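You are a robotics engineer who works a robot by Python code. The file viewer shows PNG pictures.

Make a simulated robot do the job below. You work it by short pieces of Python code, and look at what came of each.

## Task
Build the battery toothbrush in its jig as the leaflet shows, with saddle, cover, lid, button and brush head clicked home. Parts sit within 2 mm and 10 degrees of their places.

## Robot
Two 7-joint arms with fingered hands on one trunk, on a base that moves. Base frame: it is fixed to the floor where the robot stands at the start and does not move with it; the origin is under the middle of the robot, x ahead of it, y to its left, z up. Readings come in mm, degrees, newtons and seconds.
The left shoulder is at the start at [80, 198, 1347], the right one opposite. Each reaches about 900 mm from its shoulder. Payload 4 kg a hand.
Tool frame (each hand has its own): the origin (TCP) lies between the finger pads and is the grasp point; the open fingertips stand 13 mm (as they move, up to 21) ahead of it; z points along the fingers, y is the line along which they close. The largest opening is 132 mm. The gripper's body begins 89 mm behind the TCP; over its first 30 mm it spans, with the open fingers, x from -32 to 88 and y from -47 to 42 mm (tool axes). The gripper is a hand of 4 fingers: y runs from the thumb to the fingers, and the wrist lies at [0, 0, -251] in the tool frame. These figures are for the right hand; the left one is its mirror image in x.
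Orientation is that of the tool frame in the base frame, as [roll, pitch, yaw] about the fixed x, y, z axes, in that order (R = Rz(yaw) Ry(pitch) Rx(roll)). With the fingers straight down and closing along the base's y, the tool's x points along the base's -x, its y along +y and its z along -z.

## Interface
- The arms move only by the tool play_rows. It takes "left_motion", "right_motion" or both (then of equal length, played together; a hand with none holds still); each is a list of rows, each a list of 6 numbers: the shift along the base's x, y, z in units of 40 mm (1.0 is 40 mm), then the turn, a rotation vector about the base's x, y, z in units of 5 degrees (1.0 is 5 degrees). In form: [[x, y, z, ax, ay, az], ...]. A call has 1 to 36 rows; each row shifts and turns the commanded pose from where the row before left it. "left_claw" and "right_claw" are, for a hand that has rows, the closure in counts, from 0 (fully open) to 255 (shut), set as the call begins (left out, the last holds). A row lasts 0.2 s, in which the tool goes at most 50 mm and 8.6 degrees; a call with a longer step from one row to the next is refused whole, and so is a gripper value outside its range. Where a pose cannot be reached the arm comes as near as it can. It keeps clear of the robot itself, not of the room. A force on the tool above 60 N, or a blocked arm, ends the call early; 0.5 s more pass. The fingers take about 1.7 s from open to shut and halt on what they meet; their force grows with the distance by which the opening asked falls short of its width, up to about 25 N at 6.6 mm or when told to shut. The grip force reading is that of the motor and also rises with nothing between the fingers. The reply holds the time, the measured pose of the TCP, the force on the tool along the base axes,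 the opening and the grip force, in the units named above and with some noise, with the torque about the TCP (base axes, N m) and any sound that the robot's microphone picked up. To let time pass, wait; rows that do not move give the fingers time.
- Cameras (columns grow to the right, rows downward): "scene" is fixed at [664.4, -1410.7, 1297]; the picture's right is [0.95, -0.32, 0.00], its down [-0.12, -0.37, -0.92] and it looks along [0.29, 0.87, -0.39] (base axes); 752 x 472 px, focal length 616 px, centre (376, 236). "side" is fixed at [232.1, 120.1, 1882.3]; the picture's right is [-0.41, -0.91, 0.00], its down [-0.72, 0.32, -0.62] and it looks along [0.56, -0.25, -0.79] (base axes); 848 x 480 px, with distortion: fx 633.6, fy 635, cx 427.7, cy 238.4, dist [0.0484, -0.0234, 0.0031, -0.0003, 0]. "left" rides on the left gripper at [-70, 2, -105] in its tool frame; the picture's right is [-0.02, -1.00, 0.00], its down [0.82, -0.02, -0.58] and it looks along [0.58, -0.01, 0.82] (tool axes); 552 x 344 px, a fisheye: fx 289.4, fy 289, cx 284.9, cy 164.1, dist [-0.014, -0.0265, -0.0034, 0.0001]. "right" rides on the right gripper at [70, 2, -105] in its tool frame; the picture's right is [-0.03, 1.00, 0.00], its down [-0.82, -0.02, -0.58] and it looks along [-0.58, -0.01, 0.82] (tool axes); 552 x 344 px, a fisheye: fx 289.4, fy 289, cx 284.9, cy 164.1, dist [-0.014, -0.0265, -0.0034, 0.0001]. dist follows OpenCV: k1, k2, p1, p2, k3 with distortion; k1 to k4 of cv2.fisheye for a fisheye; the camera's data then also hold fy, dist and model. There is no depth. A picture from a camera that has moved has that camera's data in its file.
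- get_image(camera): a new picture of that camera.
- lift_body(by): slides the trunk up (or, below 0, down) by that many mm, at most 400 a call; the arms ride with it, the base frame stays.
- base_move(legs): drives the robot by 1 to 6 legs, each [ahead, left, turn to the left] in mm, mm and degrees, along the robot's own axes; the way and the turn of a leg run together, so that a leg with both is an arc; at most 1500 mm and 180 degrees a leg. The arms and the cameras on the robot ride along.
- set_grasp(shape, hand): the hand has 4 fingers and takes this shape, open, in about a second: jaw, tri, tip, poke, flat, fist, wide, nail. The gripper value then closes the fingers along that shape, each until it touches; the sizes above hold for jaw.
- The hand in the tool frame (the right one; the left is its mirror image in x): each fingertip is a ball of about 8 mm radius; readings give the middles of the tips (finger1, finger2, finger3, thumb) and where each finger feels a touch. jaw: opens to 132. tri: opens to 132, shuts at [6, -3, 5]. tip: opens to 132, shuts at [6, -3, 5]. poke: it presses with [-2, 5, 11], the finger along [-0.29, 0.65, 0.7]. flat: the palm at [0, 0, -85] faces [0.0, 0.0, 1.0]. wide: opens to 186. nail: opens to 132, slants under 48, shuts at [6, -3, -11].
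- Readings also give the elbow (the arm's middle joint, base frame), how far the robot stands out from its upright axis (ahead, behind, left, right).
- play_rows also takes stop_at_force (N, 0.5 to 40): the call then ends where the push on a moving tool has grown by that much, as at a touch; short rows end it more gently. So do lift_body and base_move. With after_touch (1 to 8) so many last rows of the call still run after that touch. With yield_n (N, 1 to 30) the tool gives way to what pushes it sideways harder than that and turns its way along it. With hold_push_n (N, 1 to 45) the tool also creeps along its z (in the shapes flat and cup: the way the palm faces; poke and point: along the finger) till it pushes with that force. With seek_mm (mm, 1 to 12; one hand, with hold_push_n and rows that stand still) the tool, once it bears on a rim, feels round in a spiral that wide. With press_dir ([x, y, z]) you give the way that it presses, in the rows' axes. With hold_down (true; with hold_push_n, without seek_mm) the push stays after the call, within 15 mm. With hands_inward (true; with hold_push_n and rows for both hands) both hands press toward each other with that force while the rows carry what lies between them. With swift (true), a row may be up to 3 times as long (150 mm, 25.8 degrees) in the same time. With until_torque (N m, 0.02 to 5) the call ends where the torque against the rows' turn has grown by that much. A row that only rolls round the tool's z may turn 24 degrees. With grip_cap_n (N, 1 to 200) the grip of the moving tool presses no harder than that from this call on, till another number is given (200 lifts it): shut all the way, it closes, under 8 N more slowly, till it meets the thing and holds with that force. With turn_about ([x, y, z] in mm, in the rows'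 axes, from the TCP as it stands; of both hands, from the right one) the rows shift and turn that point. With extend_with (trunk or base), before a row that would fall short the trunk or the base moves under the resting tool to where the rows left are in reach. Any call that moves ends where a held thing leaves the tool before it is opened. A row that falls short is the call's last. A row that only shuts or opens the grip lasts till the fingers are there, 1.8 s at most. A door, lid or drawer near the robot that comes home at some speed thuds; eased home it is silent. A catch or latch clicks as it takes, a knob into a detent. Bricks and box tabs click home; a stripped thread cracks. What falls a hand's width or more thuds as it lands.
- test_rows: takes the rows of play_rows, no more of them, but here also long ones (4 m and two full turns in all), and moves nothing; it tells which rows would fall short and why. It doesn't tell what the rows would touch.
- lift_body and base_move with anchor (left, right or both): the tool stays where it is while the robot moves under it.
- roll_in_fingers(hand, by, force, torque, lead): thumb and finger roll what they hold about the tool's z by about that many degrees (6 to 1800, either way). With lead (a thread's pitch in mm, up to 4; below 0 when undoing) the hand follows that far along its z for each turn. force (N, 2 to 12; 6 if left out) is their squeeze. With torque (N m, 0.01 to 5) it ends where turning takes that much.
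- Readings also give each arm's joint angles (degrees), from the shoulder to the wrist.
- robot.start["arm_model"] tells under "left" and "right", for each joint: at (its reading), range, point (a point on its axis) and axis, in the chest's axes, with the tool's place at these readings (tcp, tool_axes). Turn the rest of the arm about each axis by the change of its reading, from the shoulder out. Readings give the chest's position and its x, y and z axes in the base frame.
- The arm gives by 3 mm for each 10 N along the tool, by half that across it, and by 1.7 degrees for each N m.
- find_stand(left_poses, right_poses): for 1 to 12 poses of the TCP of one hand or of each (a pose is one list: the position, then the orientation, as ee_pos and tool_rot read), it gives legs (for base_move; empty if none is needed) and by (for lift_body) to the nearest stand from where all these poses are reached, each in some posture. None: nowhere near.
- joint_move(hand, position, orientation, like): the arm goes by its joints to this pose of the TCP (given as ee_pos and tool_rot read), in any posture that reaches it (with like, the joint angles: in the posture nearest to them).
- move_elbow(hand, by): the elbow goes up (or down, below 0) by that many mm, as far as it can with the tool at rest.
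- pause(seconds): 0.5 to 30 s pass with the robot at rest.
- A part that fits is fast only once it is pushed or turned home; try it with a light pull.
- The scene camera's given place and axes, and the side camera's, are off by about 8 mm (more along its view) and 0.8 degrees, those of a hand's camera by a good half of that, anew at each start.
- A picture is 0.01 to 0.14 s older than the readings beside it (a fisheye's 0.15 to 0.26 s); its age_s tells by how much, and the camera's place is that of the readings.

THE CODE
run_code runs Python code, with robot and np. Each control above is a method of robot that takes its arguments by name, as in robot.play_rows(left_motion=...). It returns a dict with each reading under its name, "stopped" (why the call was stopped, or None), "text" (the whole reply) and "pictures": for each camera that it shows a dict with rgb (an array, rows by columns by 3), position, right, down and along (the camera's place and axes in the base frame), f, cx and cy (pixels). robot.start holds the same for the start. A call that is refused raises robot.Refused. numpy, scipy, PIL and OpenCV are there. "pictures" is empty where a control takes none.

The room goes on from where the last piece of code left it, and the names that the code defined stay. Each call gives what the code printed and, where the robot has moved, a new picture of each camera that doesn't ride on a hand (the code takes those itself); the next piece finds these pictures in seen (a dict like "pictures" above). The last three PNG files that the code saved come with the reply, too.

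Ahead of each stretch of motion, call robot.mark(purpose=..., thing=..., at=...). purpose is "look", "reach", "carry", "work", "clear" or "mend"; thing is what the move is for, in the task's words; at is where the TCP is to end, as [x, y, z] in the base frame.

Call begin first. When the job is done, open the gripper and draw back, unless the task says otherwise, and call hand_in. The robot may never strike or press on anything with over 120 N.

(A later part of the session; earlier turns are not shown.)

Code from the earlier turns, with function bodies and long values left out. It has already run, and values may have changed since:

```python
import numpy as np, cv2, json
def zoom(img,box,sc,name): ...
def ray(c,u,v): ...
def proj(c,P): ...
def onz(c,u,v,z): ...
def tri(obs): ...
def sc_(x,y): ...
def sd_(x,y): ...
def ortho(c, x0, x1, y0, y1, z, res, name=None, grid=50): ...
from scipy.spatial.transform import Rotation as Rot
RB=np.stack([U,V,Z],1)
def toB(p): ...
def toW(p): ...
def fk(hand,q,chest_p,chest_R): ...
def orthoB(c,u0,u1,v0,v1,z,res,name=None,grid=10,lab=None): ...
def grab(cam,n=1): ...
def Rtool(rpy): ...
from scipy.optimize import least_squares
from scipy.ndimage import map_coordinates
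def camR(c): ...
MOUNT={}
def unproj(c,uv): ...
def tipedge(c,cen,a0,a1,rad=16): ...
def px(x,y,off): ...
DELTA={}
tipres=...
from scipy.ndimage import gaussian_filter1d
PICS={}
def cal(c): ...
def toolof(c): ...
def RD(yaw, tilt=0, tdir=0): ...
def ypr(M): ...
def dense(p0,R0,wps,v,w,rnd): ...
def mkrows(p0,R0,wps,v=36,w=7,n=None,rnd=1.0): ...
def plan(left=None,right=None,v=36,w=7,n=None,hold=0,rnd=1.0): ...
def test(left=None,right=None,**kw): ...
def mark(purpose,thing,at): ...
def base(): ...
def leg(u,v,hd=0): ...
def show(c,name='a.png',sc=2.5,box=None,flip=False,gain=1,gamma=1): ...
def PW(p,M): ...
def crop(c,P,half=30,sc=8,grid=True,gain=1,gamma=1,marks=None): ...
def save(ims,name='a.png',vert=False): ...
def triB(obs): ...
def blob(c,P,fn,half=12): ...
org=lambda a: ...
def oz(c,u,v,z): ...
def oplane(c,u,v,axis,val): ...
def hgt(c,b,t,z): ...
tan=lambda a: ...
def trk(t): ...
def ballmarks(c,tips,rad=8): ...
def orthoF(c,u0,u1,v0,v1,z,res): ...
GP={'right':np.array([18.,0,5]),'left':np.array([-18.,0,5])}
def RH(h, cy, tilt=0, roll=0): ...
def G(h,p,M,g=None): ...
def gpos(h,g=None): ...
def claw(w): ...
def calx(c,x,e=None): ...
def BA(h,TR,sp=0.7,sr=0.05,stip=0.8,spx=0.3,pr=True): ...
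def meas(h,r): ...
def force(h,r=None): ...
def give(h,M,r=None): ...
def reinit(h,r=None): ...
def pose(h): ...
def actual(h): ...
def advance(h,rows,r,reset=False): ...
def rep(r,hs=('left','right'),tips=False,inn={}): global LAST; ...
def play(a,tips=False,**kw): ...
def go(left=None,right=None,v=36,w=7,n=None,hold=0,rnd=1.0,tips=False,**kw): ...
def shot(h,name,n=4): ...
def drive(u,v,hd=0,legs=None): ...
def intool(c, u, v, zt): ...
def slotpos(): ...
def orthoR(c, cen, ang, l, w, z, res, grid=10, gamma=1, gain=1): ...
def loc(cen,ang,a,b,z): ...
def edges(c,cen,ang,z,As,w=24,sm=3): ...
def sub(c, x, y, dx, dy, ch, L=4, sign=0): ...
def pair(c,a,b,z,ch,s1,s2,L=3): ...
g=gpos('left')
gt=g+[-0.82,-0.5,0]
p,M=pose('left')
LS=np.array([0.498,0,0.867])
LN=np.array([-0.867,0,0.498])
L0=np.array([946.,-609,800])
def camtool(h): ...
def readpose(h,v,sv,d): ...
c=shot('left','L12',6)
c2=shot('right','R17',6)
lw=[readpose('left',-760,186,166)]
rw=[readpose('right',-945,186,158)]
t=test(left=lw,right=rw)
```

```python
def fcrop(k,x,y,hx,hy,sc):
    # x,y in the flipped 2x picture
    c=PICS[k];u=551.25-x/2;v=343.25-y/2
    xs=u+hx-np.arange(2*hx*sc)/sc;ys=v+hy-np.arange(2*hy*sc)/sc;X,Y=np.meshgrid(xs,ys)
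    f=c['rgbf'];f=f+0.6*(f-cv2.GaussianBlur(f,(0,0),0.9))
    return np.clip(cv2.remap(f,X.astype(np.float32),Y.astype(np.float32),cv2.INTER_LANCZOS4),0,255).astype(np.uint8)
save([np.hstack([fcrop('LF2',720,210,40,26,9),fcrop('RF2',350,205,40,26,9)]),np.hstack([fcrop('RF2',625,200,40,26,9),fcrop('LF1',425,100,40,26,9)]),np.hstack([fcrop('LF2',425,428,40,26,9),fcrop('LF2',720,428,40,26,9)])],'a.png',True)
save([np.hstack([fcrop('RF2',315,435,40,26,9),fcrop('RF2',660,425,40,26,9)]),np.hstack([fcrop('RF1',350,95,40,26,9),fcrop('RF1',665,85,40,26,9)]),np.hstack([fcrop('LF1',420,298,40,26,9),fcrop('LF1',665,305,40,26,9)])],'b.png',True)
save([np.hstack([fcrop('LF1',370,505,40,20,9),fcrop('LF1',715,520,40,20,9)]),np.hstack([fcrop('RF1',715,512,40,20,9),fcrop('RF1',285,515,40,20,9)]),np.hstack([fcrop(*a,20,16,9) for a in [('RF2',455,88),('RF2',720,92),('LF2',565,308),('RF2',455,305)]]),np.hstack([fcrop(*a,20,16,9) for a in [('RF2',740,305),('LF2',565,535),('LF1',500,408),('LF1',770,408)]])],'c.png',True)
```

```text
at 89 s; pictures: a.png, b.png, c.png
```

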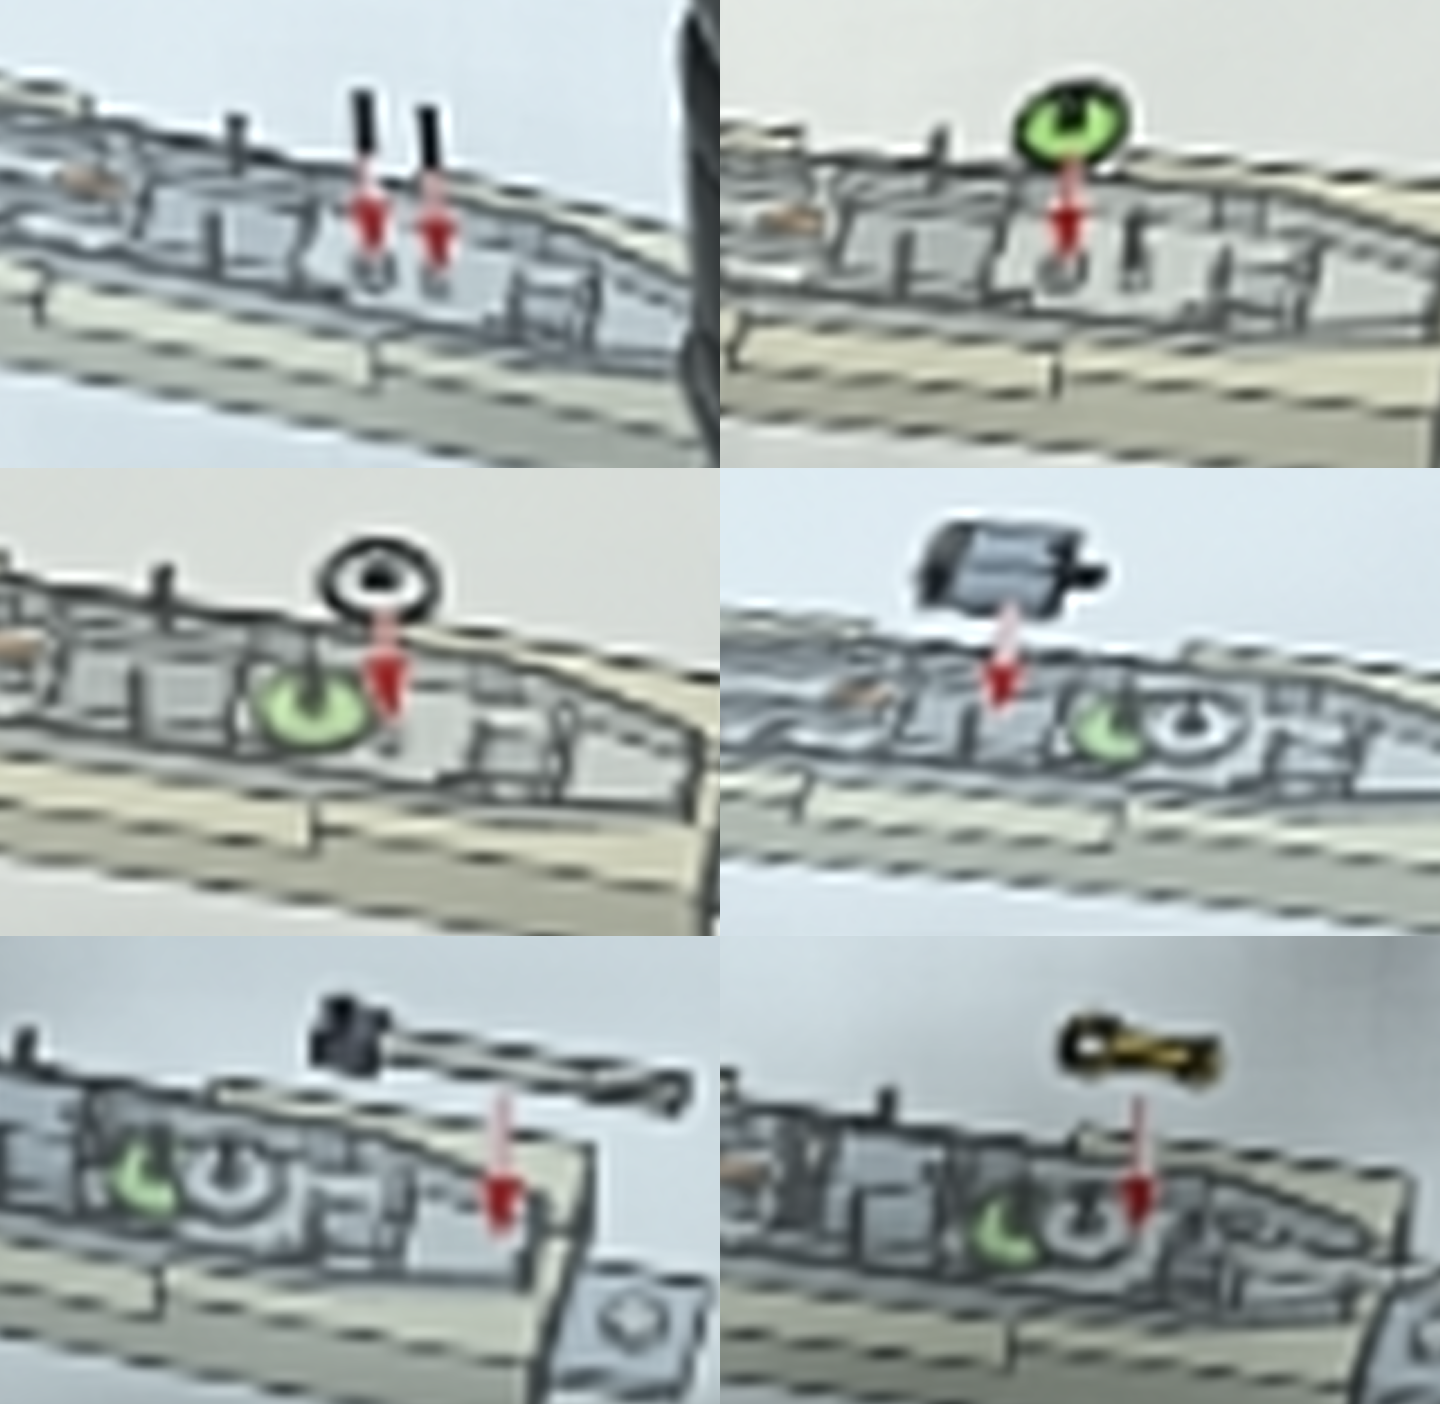

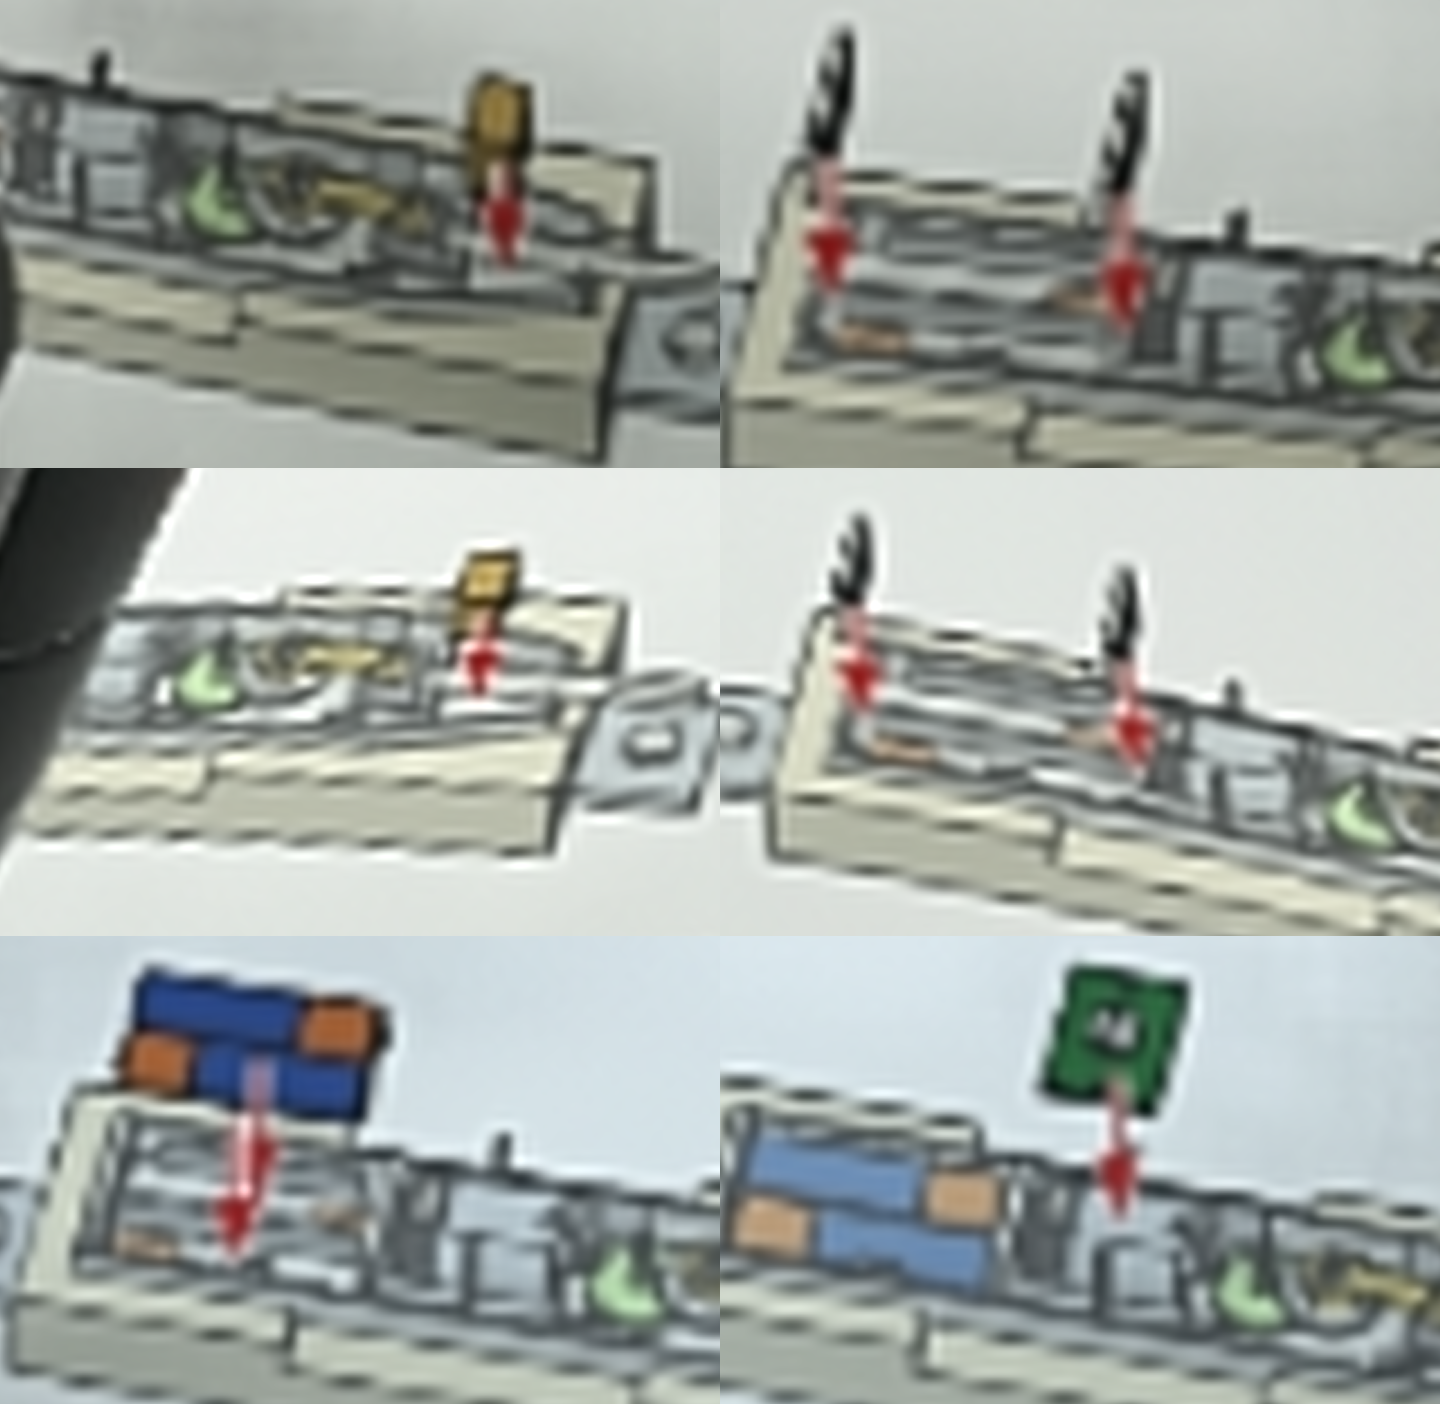

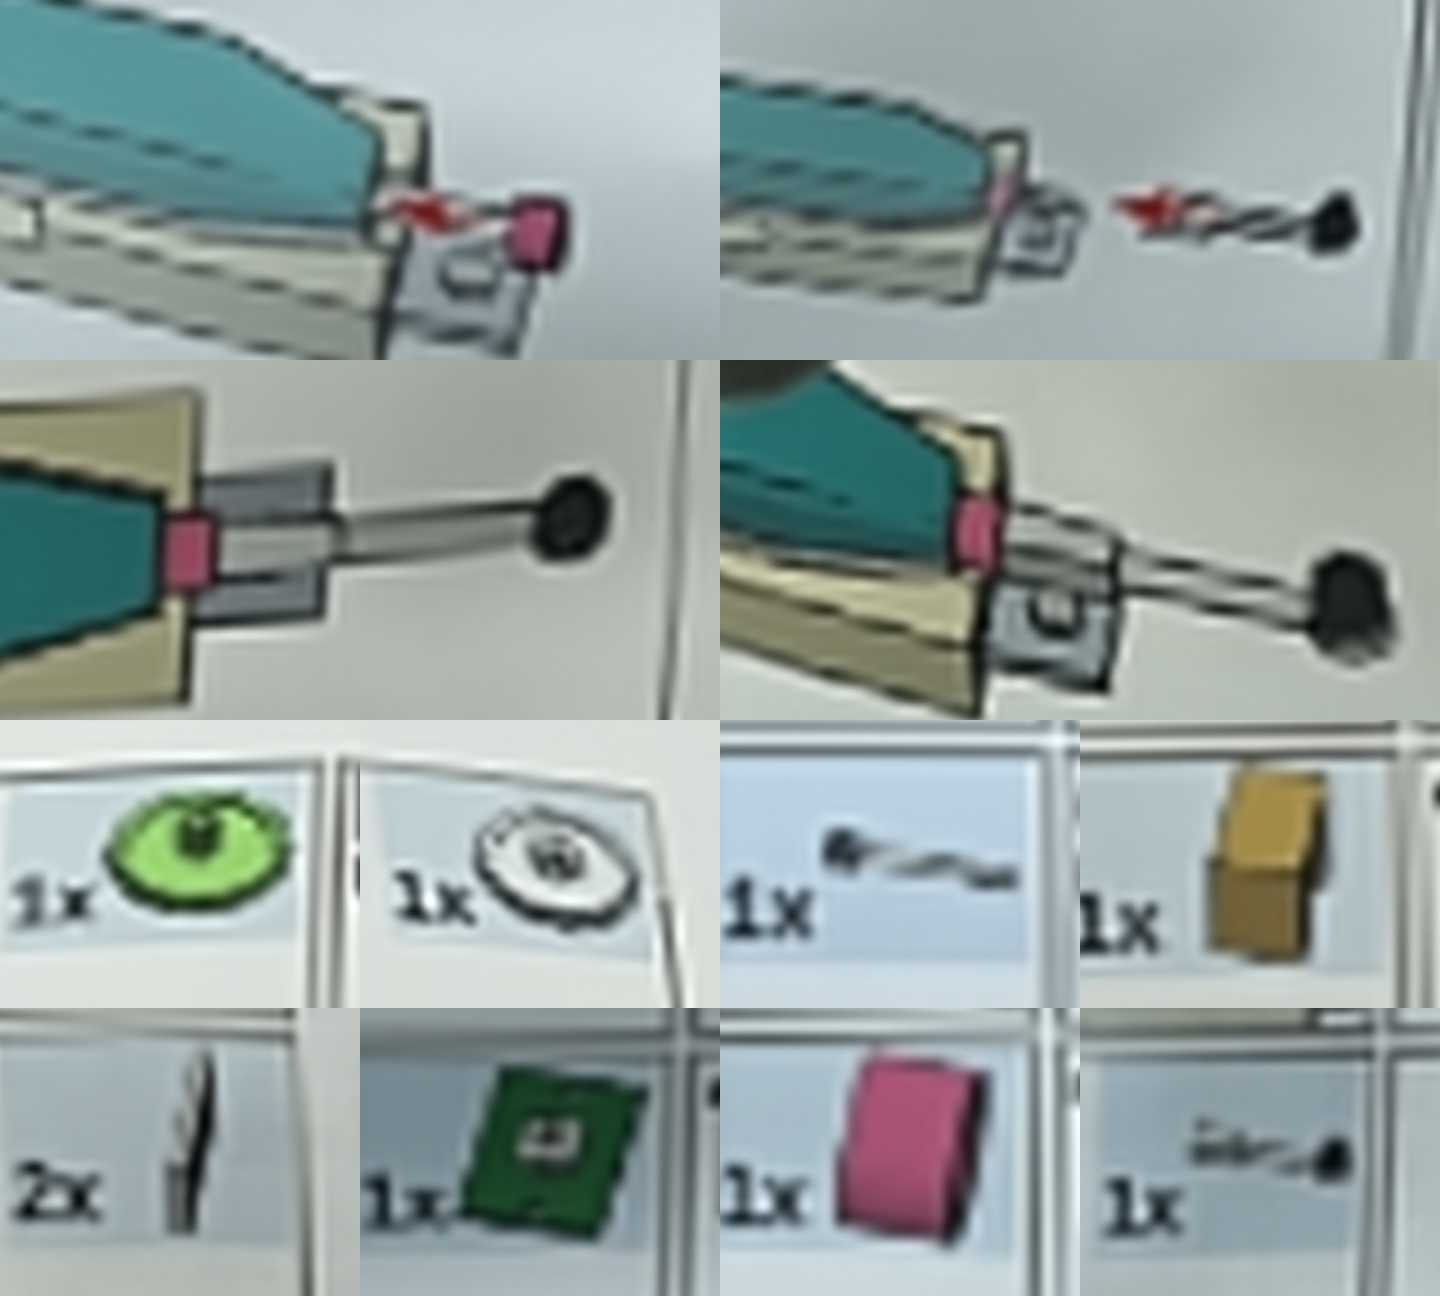

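```python
GP['left']=np.array([-18.,0,5]);M=RH('left',90,20)
mark('reach','pin',G('left',[775,-560,860],M)[0])
lw=[([900,-690,960],RH('left',150,20)),G('left',[778,-575,870],M)];rw=[([880,-900,940],RH('right',180,18)),([790,-835,862],RH('right',180,10))]
t=test(left=lw,right=rw)
if 'every row' in t['text']:
    go(left=lw,right=rw,hold=3)
    a=shot('left','L13',8);b=shot('right','R18',10)
    show(a,'a.png',2.5,flip=True);show(b,'b.png',4,box=(100,40,450,190),flip=True)
```

```text
every row is in reach
left fingertips at the last pose, as now bent (base frame): [[808.0, -414.0, 870.0], [815.0, -447.0, 883.0], [959.0, -417.0, 883.0], [953.0, -384.0, 869.0]]
right fingertips at the last pose, as now bent (base frame): [[914.0, -584.0, 854.0], [949.0, -576.0, 860.0], [980.0, -721.0, 860.0], [945.0, -728.0, 853.0]]
t 92.5 stopped None []
  left G [ 777.88 -573.19  871.45] ypr [-90.1  -0.2 -19.9] inn [-0.1, 2.2, 1.8] F [-0.   0.1  0. ] T [-0.    0.03 -0.02] w 132.1 g 0.0 q [ 12 -32  64  71 149 136 -58] touch None
  right G [ 770.   -834.07  869.02] ypr [179.8  10.1   0.1] inn [-0.5, 1.2, -0.9] F [-0.2  0.  -0.1] T [ 0.04 -0.01 -0.02] w 132.0 g 0.1 q [-25 -24  43  89 134 122  72] touch None
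at 93 s; pictures: scene, side, a.png, b.png
```

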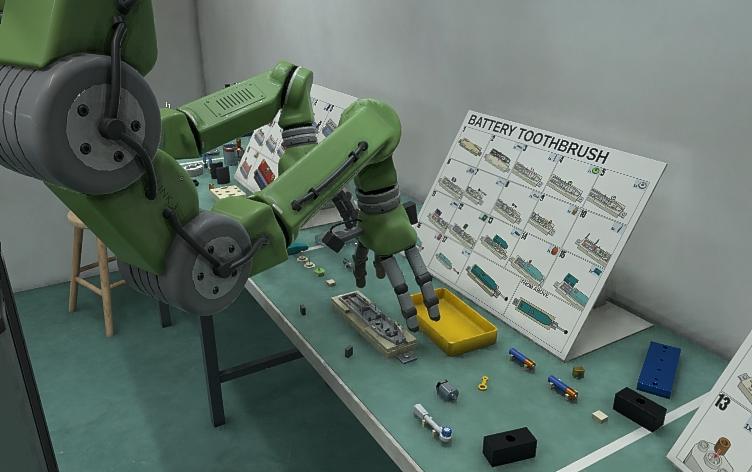

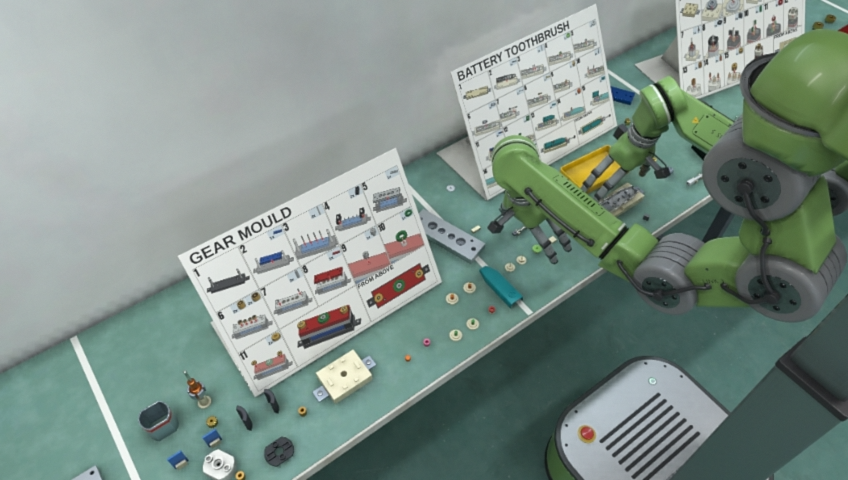

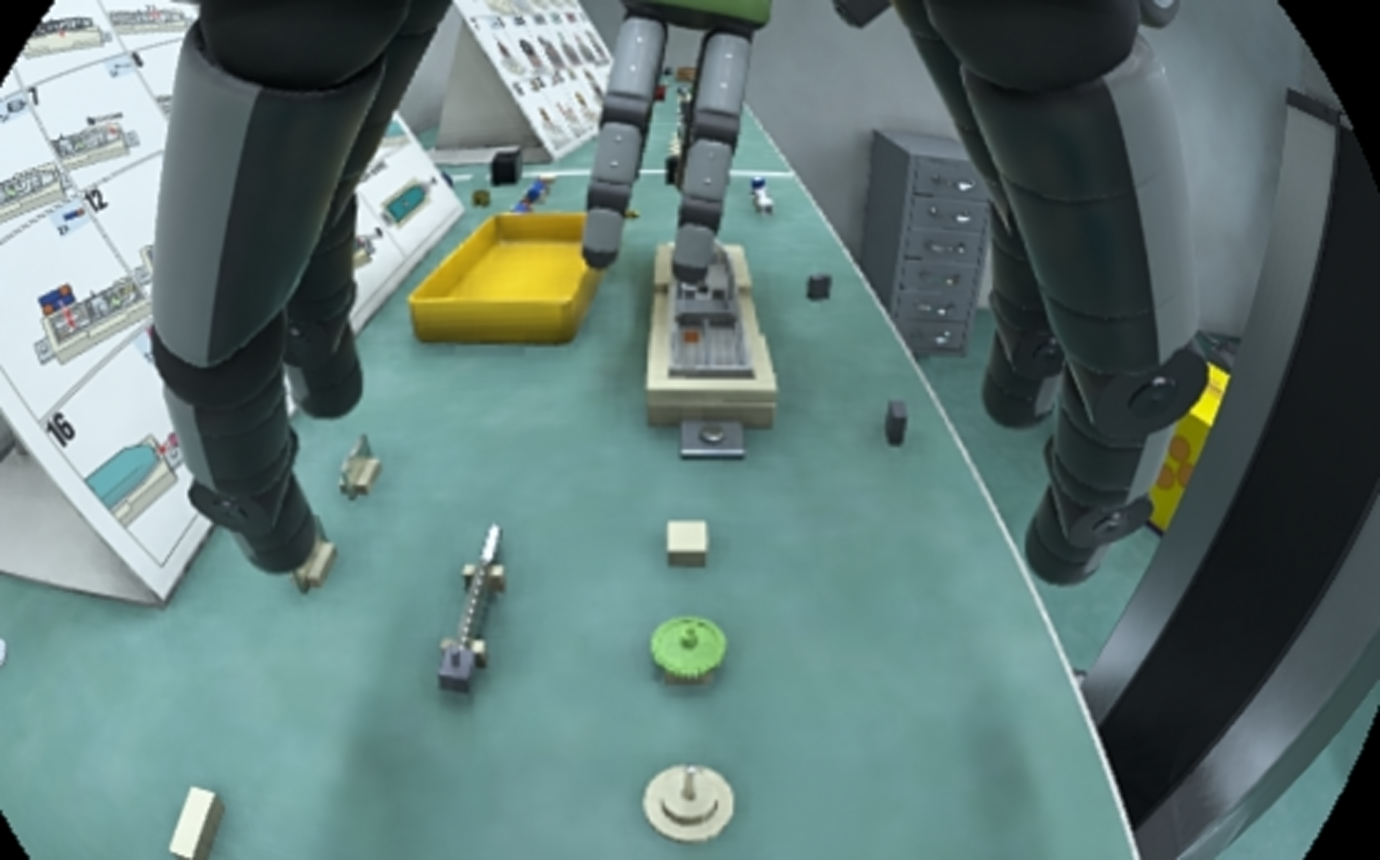

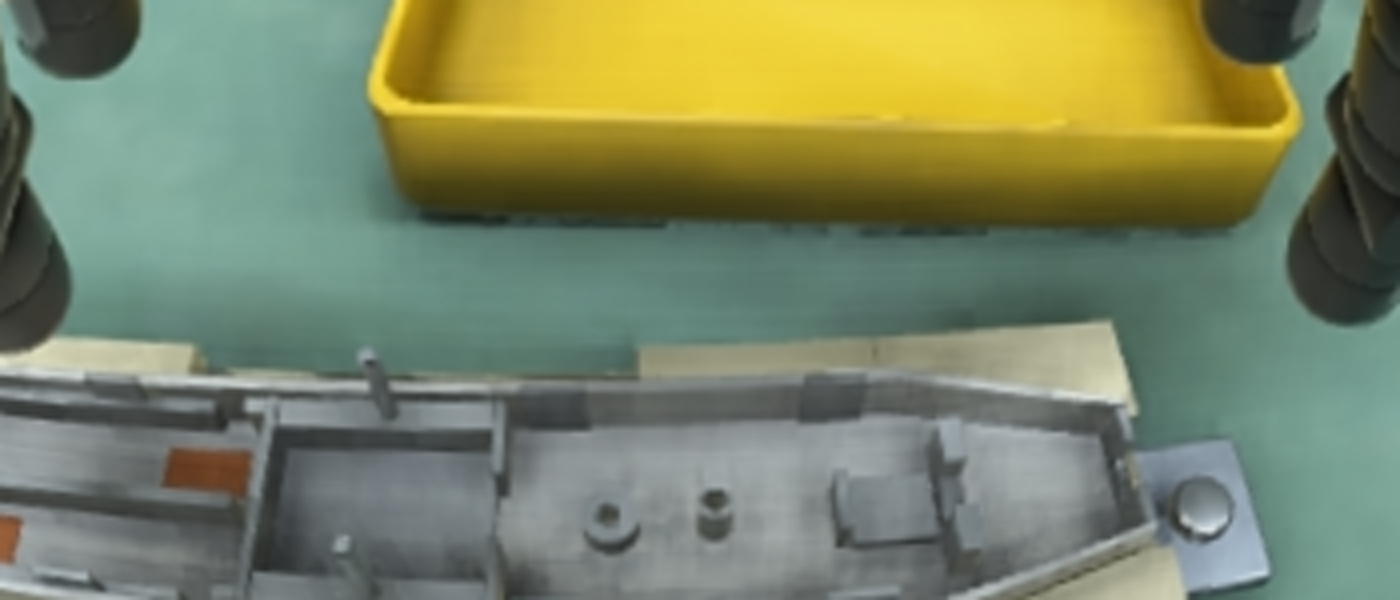

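```python
JIG=dict(uc=764.0,hw=25.15,zt=816.7,vf=-891.5,vb=-719.0,g1=-767.0,g2=-828.0,hi=17.1)
def jedges(J):
    u,hw,z,hi=J['uc'],J['hw'],J['zt'],J['hi'];E=[]
    for sg in(1,-1):
        E+=[([u+sg*hw,J['vb']-2,z],[u+sg*hw,J['g1']+2,z],[sg,0,0],12),([u+sg*hw,J['g2']-2,z],[u+sg*hw,J['vf']+2,z],[sg,0,0],16),
            ([u+sg*(hi+2),J['g1'],z],[u+sg*(hw-1.5),J['g1'],z],[0,-1,0],3),([u+sg*(hi+2),J['g2'],z],[u+sg*(hw-1.5),J['g2'],z],[0,1,0],3),
            ([u+sg*13,J['vf'],z],[u+sg*(hw-1.5),J['vf'],z],[0,-1,0],5)]
    E+=[([u-hw+2,J['vb'],z],[u+hw-2,J['vb'],z],[0,1,0],10)]
    P=[];N=[];T=[]
    for a,b,n,k in E:
        a=np.array(a);b=np.array(b)
        for t in np.linspace(0,1,k): P.append(a+t*(b-a));N.append(n);T.append((b-a)/np.linalg.norm(b-a))
    return np.array(P),np.array(N,float),np.array(T)
def jfind(c,J,L=3.0):
    P,N,T=jedges(J);q=proj(c,toW(P));tq=proj(c,toW(P+0.5*T))-q;tq/=np.linalg.norm(tq,axis=1)[:,None];nq=np.stack([tq[:,1],-tq[:,0]],1)
    nq*=np.sign(((proj(c,toW(P+0.5*N))-q)*nq).sum(1))[:,None]
    f=c['rgbf'];t=np.arange(-L-2,L+2.01,0.1);out=[]
    from scipy.ndimage import spline_filter
    Rs=spline_filter(f[...,0],3)
    for i in range(len(P)):
        if not(6<q[i,0]<545 and 6<q[i,1]<337): continue
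        pr=sum(map_coordinates(Rs,[q[i,1]+t*nq[i,1]+k*tq[i,1],q[i,0]+t*nq[i,0]+k*tq[i,0]],order=3,prefilter=False) for k in(-1,0,1))/3
        d=-np.gradient(gaussian_filter1d(pr,3))*10;j=20+np.argmax(d[20:-20])
        if d[j]<14 or j<=21 or j>=len(t)-22: continue
        pin=q[i]+(t[j]-1.8)*nq[i];pout=q[i]+(t[j]+1.8)*nq[i];ci=f[int(round(pin[1])),int(round(pin[0]))];co=f[int(round(pout[1])),int(round(pout[0]))]
        if not(ci[0]>95 and ci[0]>0.88*ci[1] and ci[2]<0.95*ci[1]): continue
        if not(co[1]>1.1*co[0] or co[2]<0.88*co[1]): continue
        out.append((i,*(q[i]+t[j]*nq[i]),*nq[i]))
    return np.array(out).reshape(-1,5)
def jfit(names,free=(),dcal=False,sp=1.0,sr=0.12,its=3,verbose=True):
    global JIG
    J=dict(JIG);nv=len(names);x=np.zeros(6*nv+len(free)+12);hs=[PICS[k]['cam'] for k in names]
    def unpack(x):
        Jx=dict(J)
        for i,k in enumerate(free): Jx[k]=J[k]+x[6*nv+i]
        D={'left':DELTA['left']+x[-12:-6],'right':DELTA['right']+x[-6:]}
        return Jx,D,[calx(PICS[k],D[hs[i]],x[6*i:6*i+6]) for i,k in enumerate(names)]
    for it in range(its):
        Jx,D,cs=unpack(x);ob=[jfind(c,Jx,[5,2.5,1.5][min(it,2)]) for c in cs]
        def f(x):
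            Jx,D,cs=unpack(x);P=toW(jedges(Jx)[0]);o=[]
            for c,b in zip(cs,ob):
                if len(b): o.append(((proj(c,P[b[:,0].astype(int)])-b[:,1:3])*b[:,3:5]).sum(1)/0.25)
            E=x[:6*nv].reshape(-1,6);o+=[(E[:,:3]/sp).ravel(),(E[:,3:]/sr).ravel(),x[6*nv:-12]/3]
            if dcal:
                for h in D: o+=[tipres(h,D[h])/0.8,D[h][:3]/6,D[h][3:]/0.45]
            else: o.append(x[-12:]*1e3)
            return np.concatenate(o)
        o=least_squares(f,x,loss='soft_l1');x=o.x
    Jx,D,cs=unpack(x);n=0
    for i,k in enumerate(names):
        r=o.fun[n:n+len(ob[i])]*0.25;n+=len(ob[i])
        if verbose: print(k,'n',len(ob[i]),'rms',round(float(np.sqrt(np.mean(r**2))),2) if len(r) else None,'dp',toB(x[6*i:6*i+3]),'dr',toB(x[6*i+3:6*i+6]))
    return Jx,D,cs,x
names=['R13','R14','R15','R16','R17','R18','L10','L11','L12','L13']
Jx,D,cs,x=jfit(names,free=('hw','vf','vb','g1','g2'),dcal=True)
print({k:round(v,2) for k,v in Jx.items()},D,DELTA)
```

```text
R13 n 84 rms 0.19 dp [-1.44 -0.62 -1.65] dr [-0.02  0.14 -0.  ]
R14 n 83 rms 0.22 dp [ 0.16  0.05 -1.94] dr [ 0.04  0.13 -0.03]
R15 n 46 rms 0.23 dp [-1.02 -0.77 -2.12] dr [-0.02  0.03 -0.05]
R16 n 75 rms 0.26 dp [-0.76 -0.9  -2.19] dr [-0.07 -0.1   0.04]
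R17 n 85 rms 0.25 dp [-0.93 -0.78 -1.36] dr [-0.15  0.1  -0.  ]
R18 n 79 rms 0.23 dp [-0.72 -0.01 -1.3 ] dr [ 0.01 -0.03 -0.09]
L10 n 47 rms 0.19 dp [-0.03  0.37 -0.52] dr [ 0.07  0.06 -0.05]
L11 n 64 rms 0.18 dp [-0.37  1.29 -0.07] dr [ 0.07 -0.06 -0.05]
L12 n 71 rms 0.19 dp [-0.38  1.29 -0.57] dr [ 0.01  0.01 -0.03]
L13 n 81 rms 0.25 dp [ 1.14  0.72 -0.85] dr [-0.07 -0.1   0.01]
{'uc': 764.0, 'hw': np.float64(24.96), 'zt': 816.7, 'vf': np.float64(-893.44), 'vb': np.float64(-719.42), 'g1': np.float64(-768.36), 'g2': np.float64(-828.5), 'hi': 17.1} {'left': array([ 1.68, -4.93, -0.76, -0.1 , -0.29,  0.33]), 'right': array([ 2.51, -3.32,  9.34, -0.19, -0.01, -0.19])} {'left': array([ 0.87, -3.45, -0.72,  0.51, -0.  ,  0.23]), 'right': array([ 2.11, -2.7 ,  9.16,  0.08,  0.13, -0.4 ])}
at 93 s; pictures: none, as the robot has not moved
```

```python
JIG.update({k:float(v) for k,v in Jx.items()})
Jx,D,cs,x=jfit(names,free=('hw','vf','vb','g1','g2','zt','uc'),dcal=True,sp=0.7)
print({k:round(float(v),2) for k,v in Jx.items()},D)
for h in D: print(h,tipres(h,D[h]).std(),tipres(h,DELTA[h]).std(),MOUNT[h][0]+MOUNT[h][1]@D[h][:3])
CS=dict(zip(names,cs))
save([crop(CS['R18'],[764,-828,820],(30,18),14,gamma=1.1),crop(CS['L12'],[764,-828,820],(18,18),14,gamma=1.1)],'a.png')
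```

```text
R13 n 84 rms 0.19 dp [-0.85 -0.03 -0.1 ] dr [ 0.    0.15 -0.01]
R14 n 83 rms 0.22 dp [ 0.58  0.57 -0.63] dr [ 0.06  0.08 -0.04]
R15 n 46 rms 0.23 dp [-0.43 -0.22 -0.73] dr [-0.02  0.03 -0.05]
R16 n 75 rms 0.27 dp [-0.22 -0.34 -0.82] dr [-0.07 -0.12  0.04]
R17 n 85 rms 0.25 dp [-0.41 -0.27 -0.14] dr [-0.11  0.09 -0.02]
R18 n 79 rms 0.22 dp [-0.01 -0.06  0.08] dr [ 0.01 -0.06 -0.08]
L10 n 47 rms 0.2 dp [ 0.42 -0.16  0.58] dr [ 0.03  0.03 -0.04]
L11 n 64 rms 0.19 dp [0.09 0.78 1.1 ] dr [ 0.03 -0.09 -0.05]
L12 n 71 rms 0.19 dp [0.11 0.77 0.48] dr [-0.02 -0.01 -0.03]
L13 n 81 rms 0.26 dp [ 1.52 -0.59  0.15] dr [-0.13 -0.12  0.03]
{'uc': 764.61, 'hw': 24.87, 'zt': 818.58, 'vf': -893.29, 'vb': -719.86, 'g1': -768.66, 'g2': -828.6, 'hi': 17.1} {'left': array([ 1.85, -4.76, -1.08, -0.06, -0.32,  0.32]), 'right': array([ 2.43, -3.21,  9.37, -0.17, -0.  , -0.18])}
left 0.44694842142769736 0.39257230998416803 [ -74.55    0.26 -103.12]
right 0.338917794994795 0.23954347272206608 [ 67.15   4.36 -95.49]
crop origin 261 42 scale 14
crop origin 264 153 scale 14
at 93 s; pictures: a.png
```

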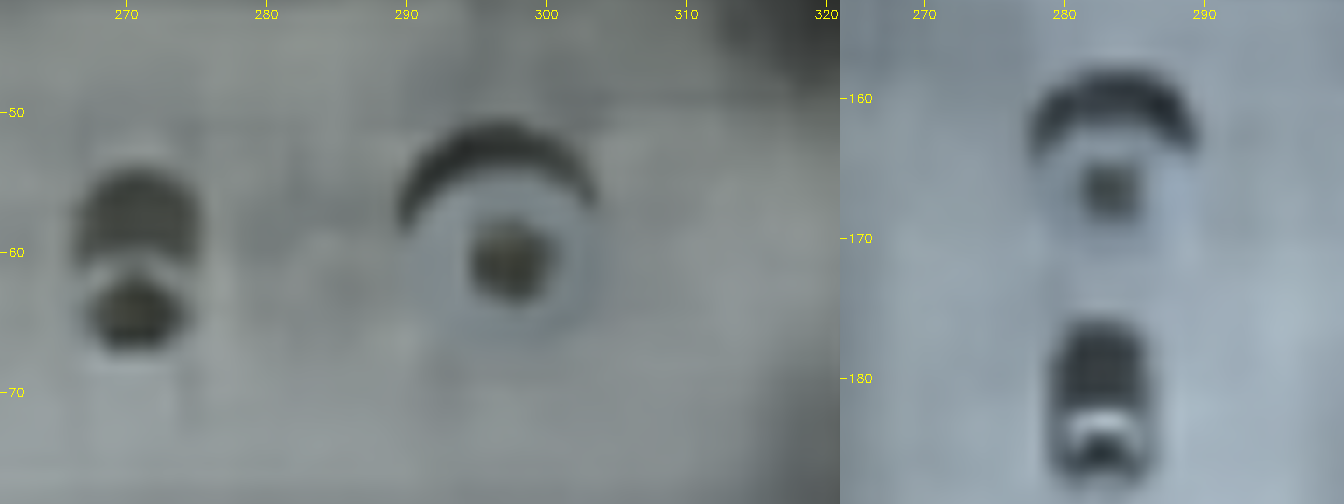

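```python
JIG.update({k:float(v) for k,v in Jx.items()});JIG['zt']=818.0
Jx,D,cs,x=jfit(names,free=('hw','vf','vb','g1','g2','uc'),dcal=True,sp=0.8,verbose=False)
JIG.update({k:float(v) for k,v in Jx.items()});DELTA.update(D);print({k:round(v,2) for k,v in JIG.items()},D)
CS=dict(zip(names,cs));ZT=800.
def jcam(name,verbose=True,**kw):
    _,_,cs,x=jfit([name],verbose=verbose,**kw);CS[name]=cs[0];c=cs[0]
    if 'tool' in PICS[name]:
        p0,R0=MOUNT[c['cam']];Rc=camR(c)@Rot.from_rotvec(np.radians(DELTA[c['cam']][3:])).as_matrix().T;Mt=Rc@R0.T
        c['tool']=(toB(c['position']-Rc@DELTA[c['cam']][:3]-Mt@p0),RB.T@Mt)
    return c
H1=triB([(CS['R18'],297.4,60.6),(CS['L12'],283.3,166.6)]);H2=triB([(CS['R18'],270.6,64.3),(CS['L12'],282.7,185.4)]);print(H1,H2)
print('floor at boss base', oplane(CS['R18'],296.7,50.6,0,H1[0][0]-3.5), oplane(CS['R18'],270.8,54.0,0,H2[0][0]-2.2))
c=cal(PICS['L13']);save([crop(c,(276,24),(24,24),12),crop(c,(276,84),(24,24),12),crop(c,(363,98),(24,44),7)])
```

```text
{'uc': 764.61, 'hw': 24.9, 'zt': 818.0, 'vf': -893.35, 'vb': -719.76, 'g1': -768.6, 'g2': -828.59, 'hi': 17.1} {'left': array([ 1.83, -4.84, -0.96, -0.08, -0.32,  0.32]), 'right': array([ 2.45, -3.25,  9.41, -0.18, -0.01, -0.19])}
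(array([ 764.72, -824.94,  819.28]), [0.05, 0.05]) (array([ 764.93, -837.26,  821.92]), [0.04, 0.04])
floor at boss base [ 761.22 -825.05  815.17] [ 762.73 -837.33  814.96]
crop origin 252 0 scale 12
crop origin 252 60 scale 12
crop origin 339 54 scale 7
at 93 s; pictures: a.png
```

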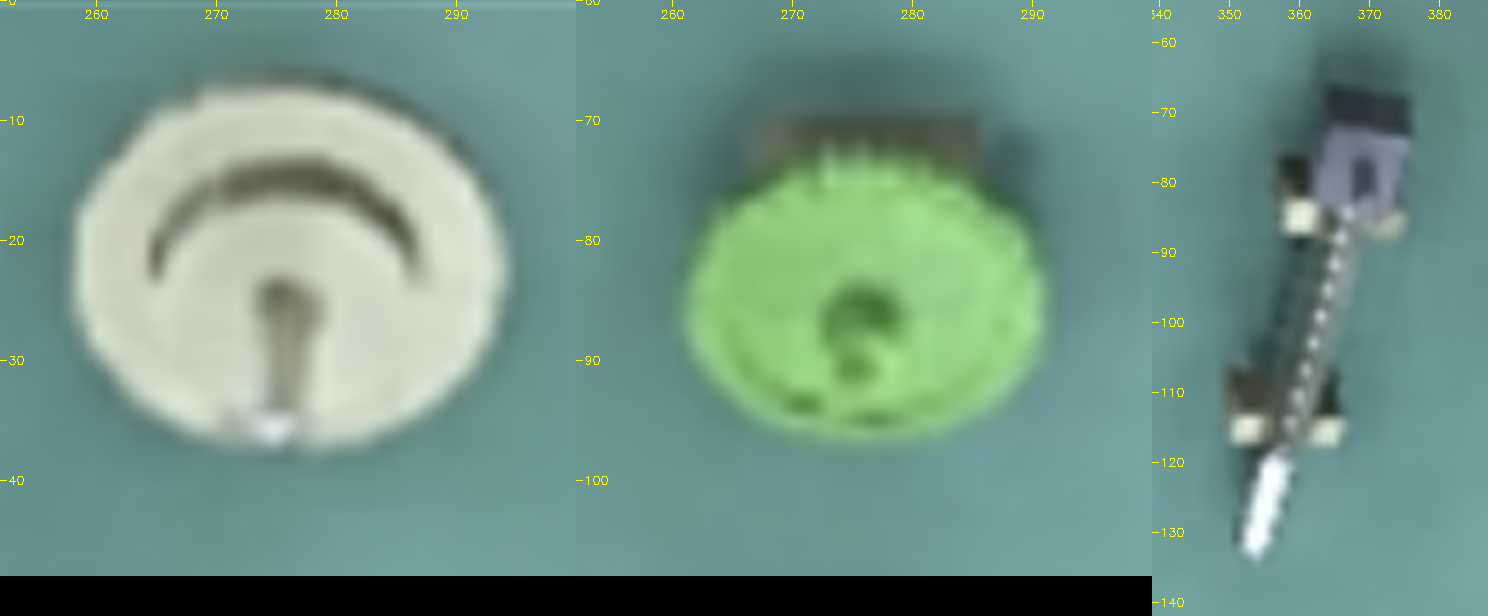

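```python
c=CS['L13'];print('cam',toB(c['position']))
ctr=(oz(c,258.2,22,801.5)+oz(c,294,22,801.5))/2;ctr2=(oz(c,276,7.2,801.5)+oz(c,276,37.4,801.5))/2;print(ctr,ctr2,oz(c,294,22,801.5)-oz(c,258.2,22,801.5),oz(c,276,7.2,801.5)-oz(c,276,37.4,801.5))
print('hole',oplane(c,276,25.8,1,ctr2[1]),'top',oplane(c,274.7,35.6,1,ctr2[1]))
print('upper step',oplane(c,276,13,1,ctr2[1]+6),oplane(c,276,17,1,ctr2[1]+6))
for z in(808,809,810): print('gear',z,oz(c,261,86,z),oz(c,291,86,z),oz(c,276,74.8,z),oz(c,276,97,z))
print('stand base',oz(c,276,69.3,800))
c2=CS['R14'];save([crop(c2,[775,-590,808],(16,22),14),crop(CS['R13'],[775,-600,808],(16,22),14),crop(cal(PICS['LF1']),[775,-600,808],(16,22),4)])
```

```text
cam [ 779.56 -483.54  953.63]
[ 774.53 -561.41  801.5 ] [ 774.48 -561.99  801.5 ] [20.44  0.1   0.  ] [ 0.08 20.52  0.  ]
hole [ 774.62 -561.99  805.53] top [ 774.29 -561.99  817.12]
upper step [ 774.48 -555.99  800.51] [ 774.65 -555.99  805.96]
gear 808 [ 764.65 -605.61  808.  ] [ 784.16 -605.39  808.  ] [ 774.49 -596.21  808.  ] [ 774.34 -615.35  808.  ]
gear 809 [ 764.75 -604.77  809.  ] [ 784.13 -604.55  809.  ] [ 774.53 -595.44  809.  ] [ 774.38 -614.44  809.  ]
gear 810 [ 764.86 -603.94  810.  ] [ 784.1  -603.71  810.  ] [ 774.56 -594.66  810.  ] [ 774.41 -613.54  810.  ]
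stand base [ 774.25 -597.77  800.  ]
crop origin 268 267 scale 14
crop origin 267 316 scale 14
crop origin 454 -151 scale 4
at 93 s; pictures: a.png
```

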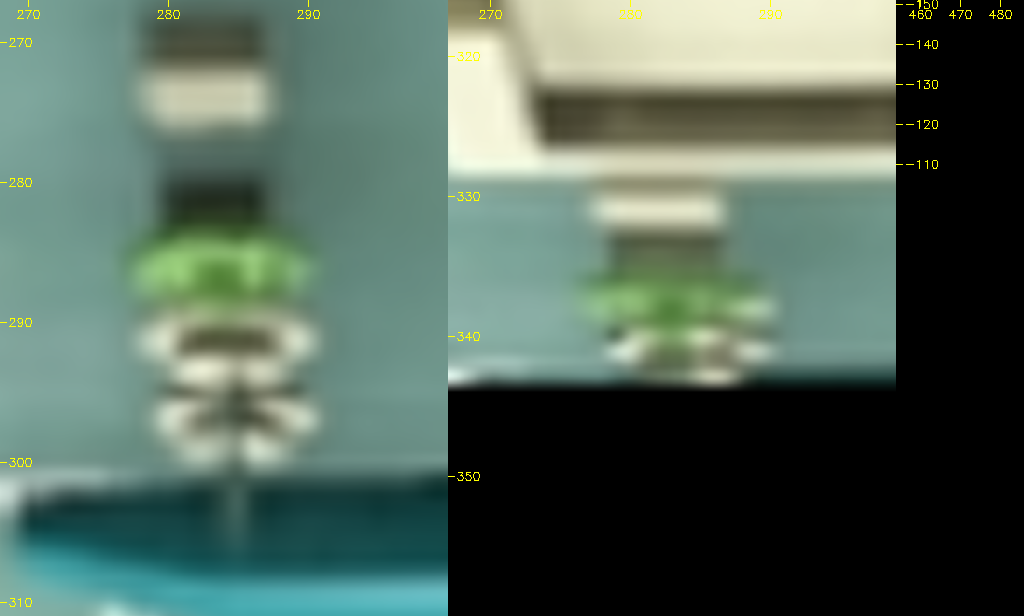

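```python
rep(robot.set_grasp(shape='jaw',hand='left'),[])
M=RH('left',90,20);pin=np.array([774.5,-562.0,815.8])
mark('reach','pin',G('left',pin,M)[0])
lw=[G('left',pin+[0,0,19],M)];rw=[([775,-900,880],RH('right',225,10)),G('right',[766,-992,872],RH('right',270,10))]
t=test(left=lw,right=rw)
if 'every row' in t['text']:
    go(left=lw,right=rw,left_claw=claw(14),hold=3,tips=True)
    c=shot('left','L14',8)
    save(crop(c,(285,110),(70,75),7,gamma=0.8,marks=[(ballmarks('L14',[[-18,15,5],[-18,-15,5]]),(255,0,0))]))
```

```text
t 93.4 stopped None []
every row is in reach
left fingertips at the last pose, as now bent (base frame): [[802.0, -404.0, 834.0], [809.0, -437.0, 846.0], [954.0, -406.0, 846.0], [947.0, -374.0, 833.0]]
right fingertips at the last pose, as now bent (base frame): [[883.0, -825.0, 857.0], [875.0, -790.0, 863.0], [1020.0, -759.0, 863.0], [1028.0, -794.0, 857.0]]
t 97.2 stopped None []
  left G [ 774.94 -562.16  834.46] ypr [-90.   -0.1 -19.9] inn [1.0, -0.4, -0.8] F [ 0.2 -0.1  0. ] T [ 0.01 -0.01  0.02] w 13.4 g 0.1 q [ 14 -30  58  70 154 129 -57] touch None
   tips [[-17.8, 14.4, 5.5], [18.8, 15.4, 5.0], [17.3, -14.9, 5.0], [-18.1, -15.3, 4.7]]
  right G [ 766.37 -992.86  871.98] ypr [-89.8  -0.1  10.1] inn [0.4, -1.2, 0.0] F [ 0.1  0.1 -0.2] T [ 0.01 -0.02  0.01] w 132.0 g 0.1 q [  9 -35  61  76 142 132 -54] touch None
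   tips [[18.7, 74.6, 4.8], [-18.2, 73.8, 5.2], [-17.6, -73.6, 5.1], [18.0, -74.0, 4.8]]
crop origin 215 35 scale 7
at 97 s; pictures: scene, side, a.png
```

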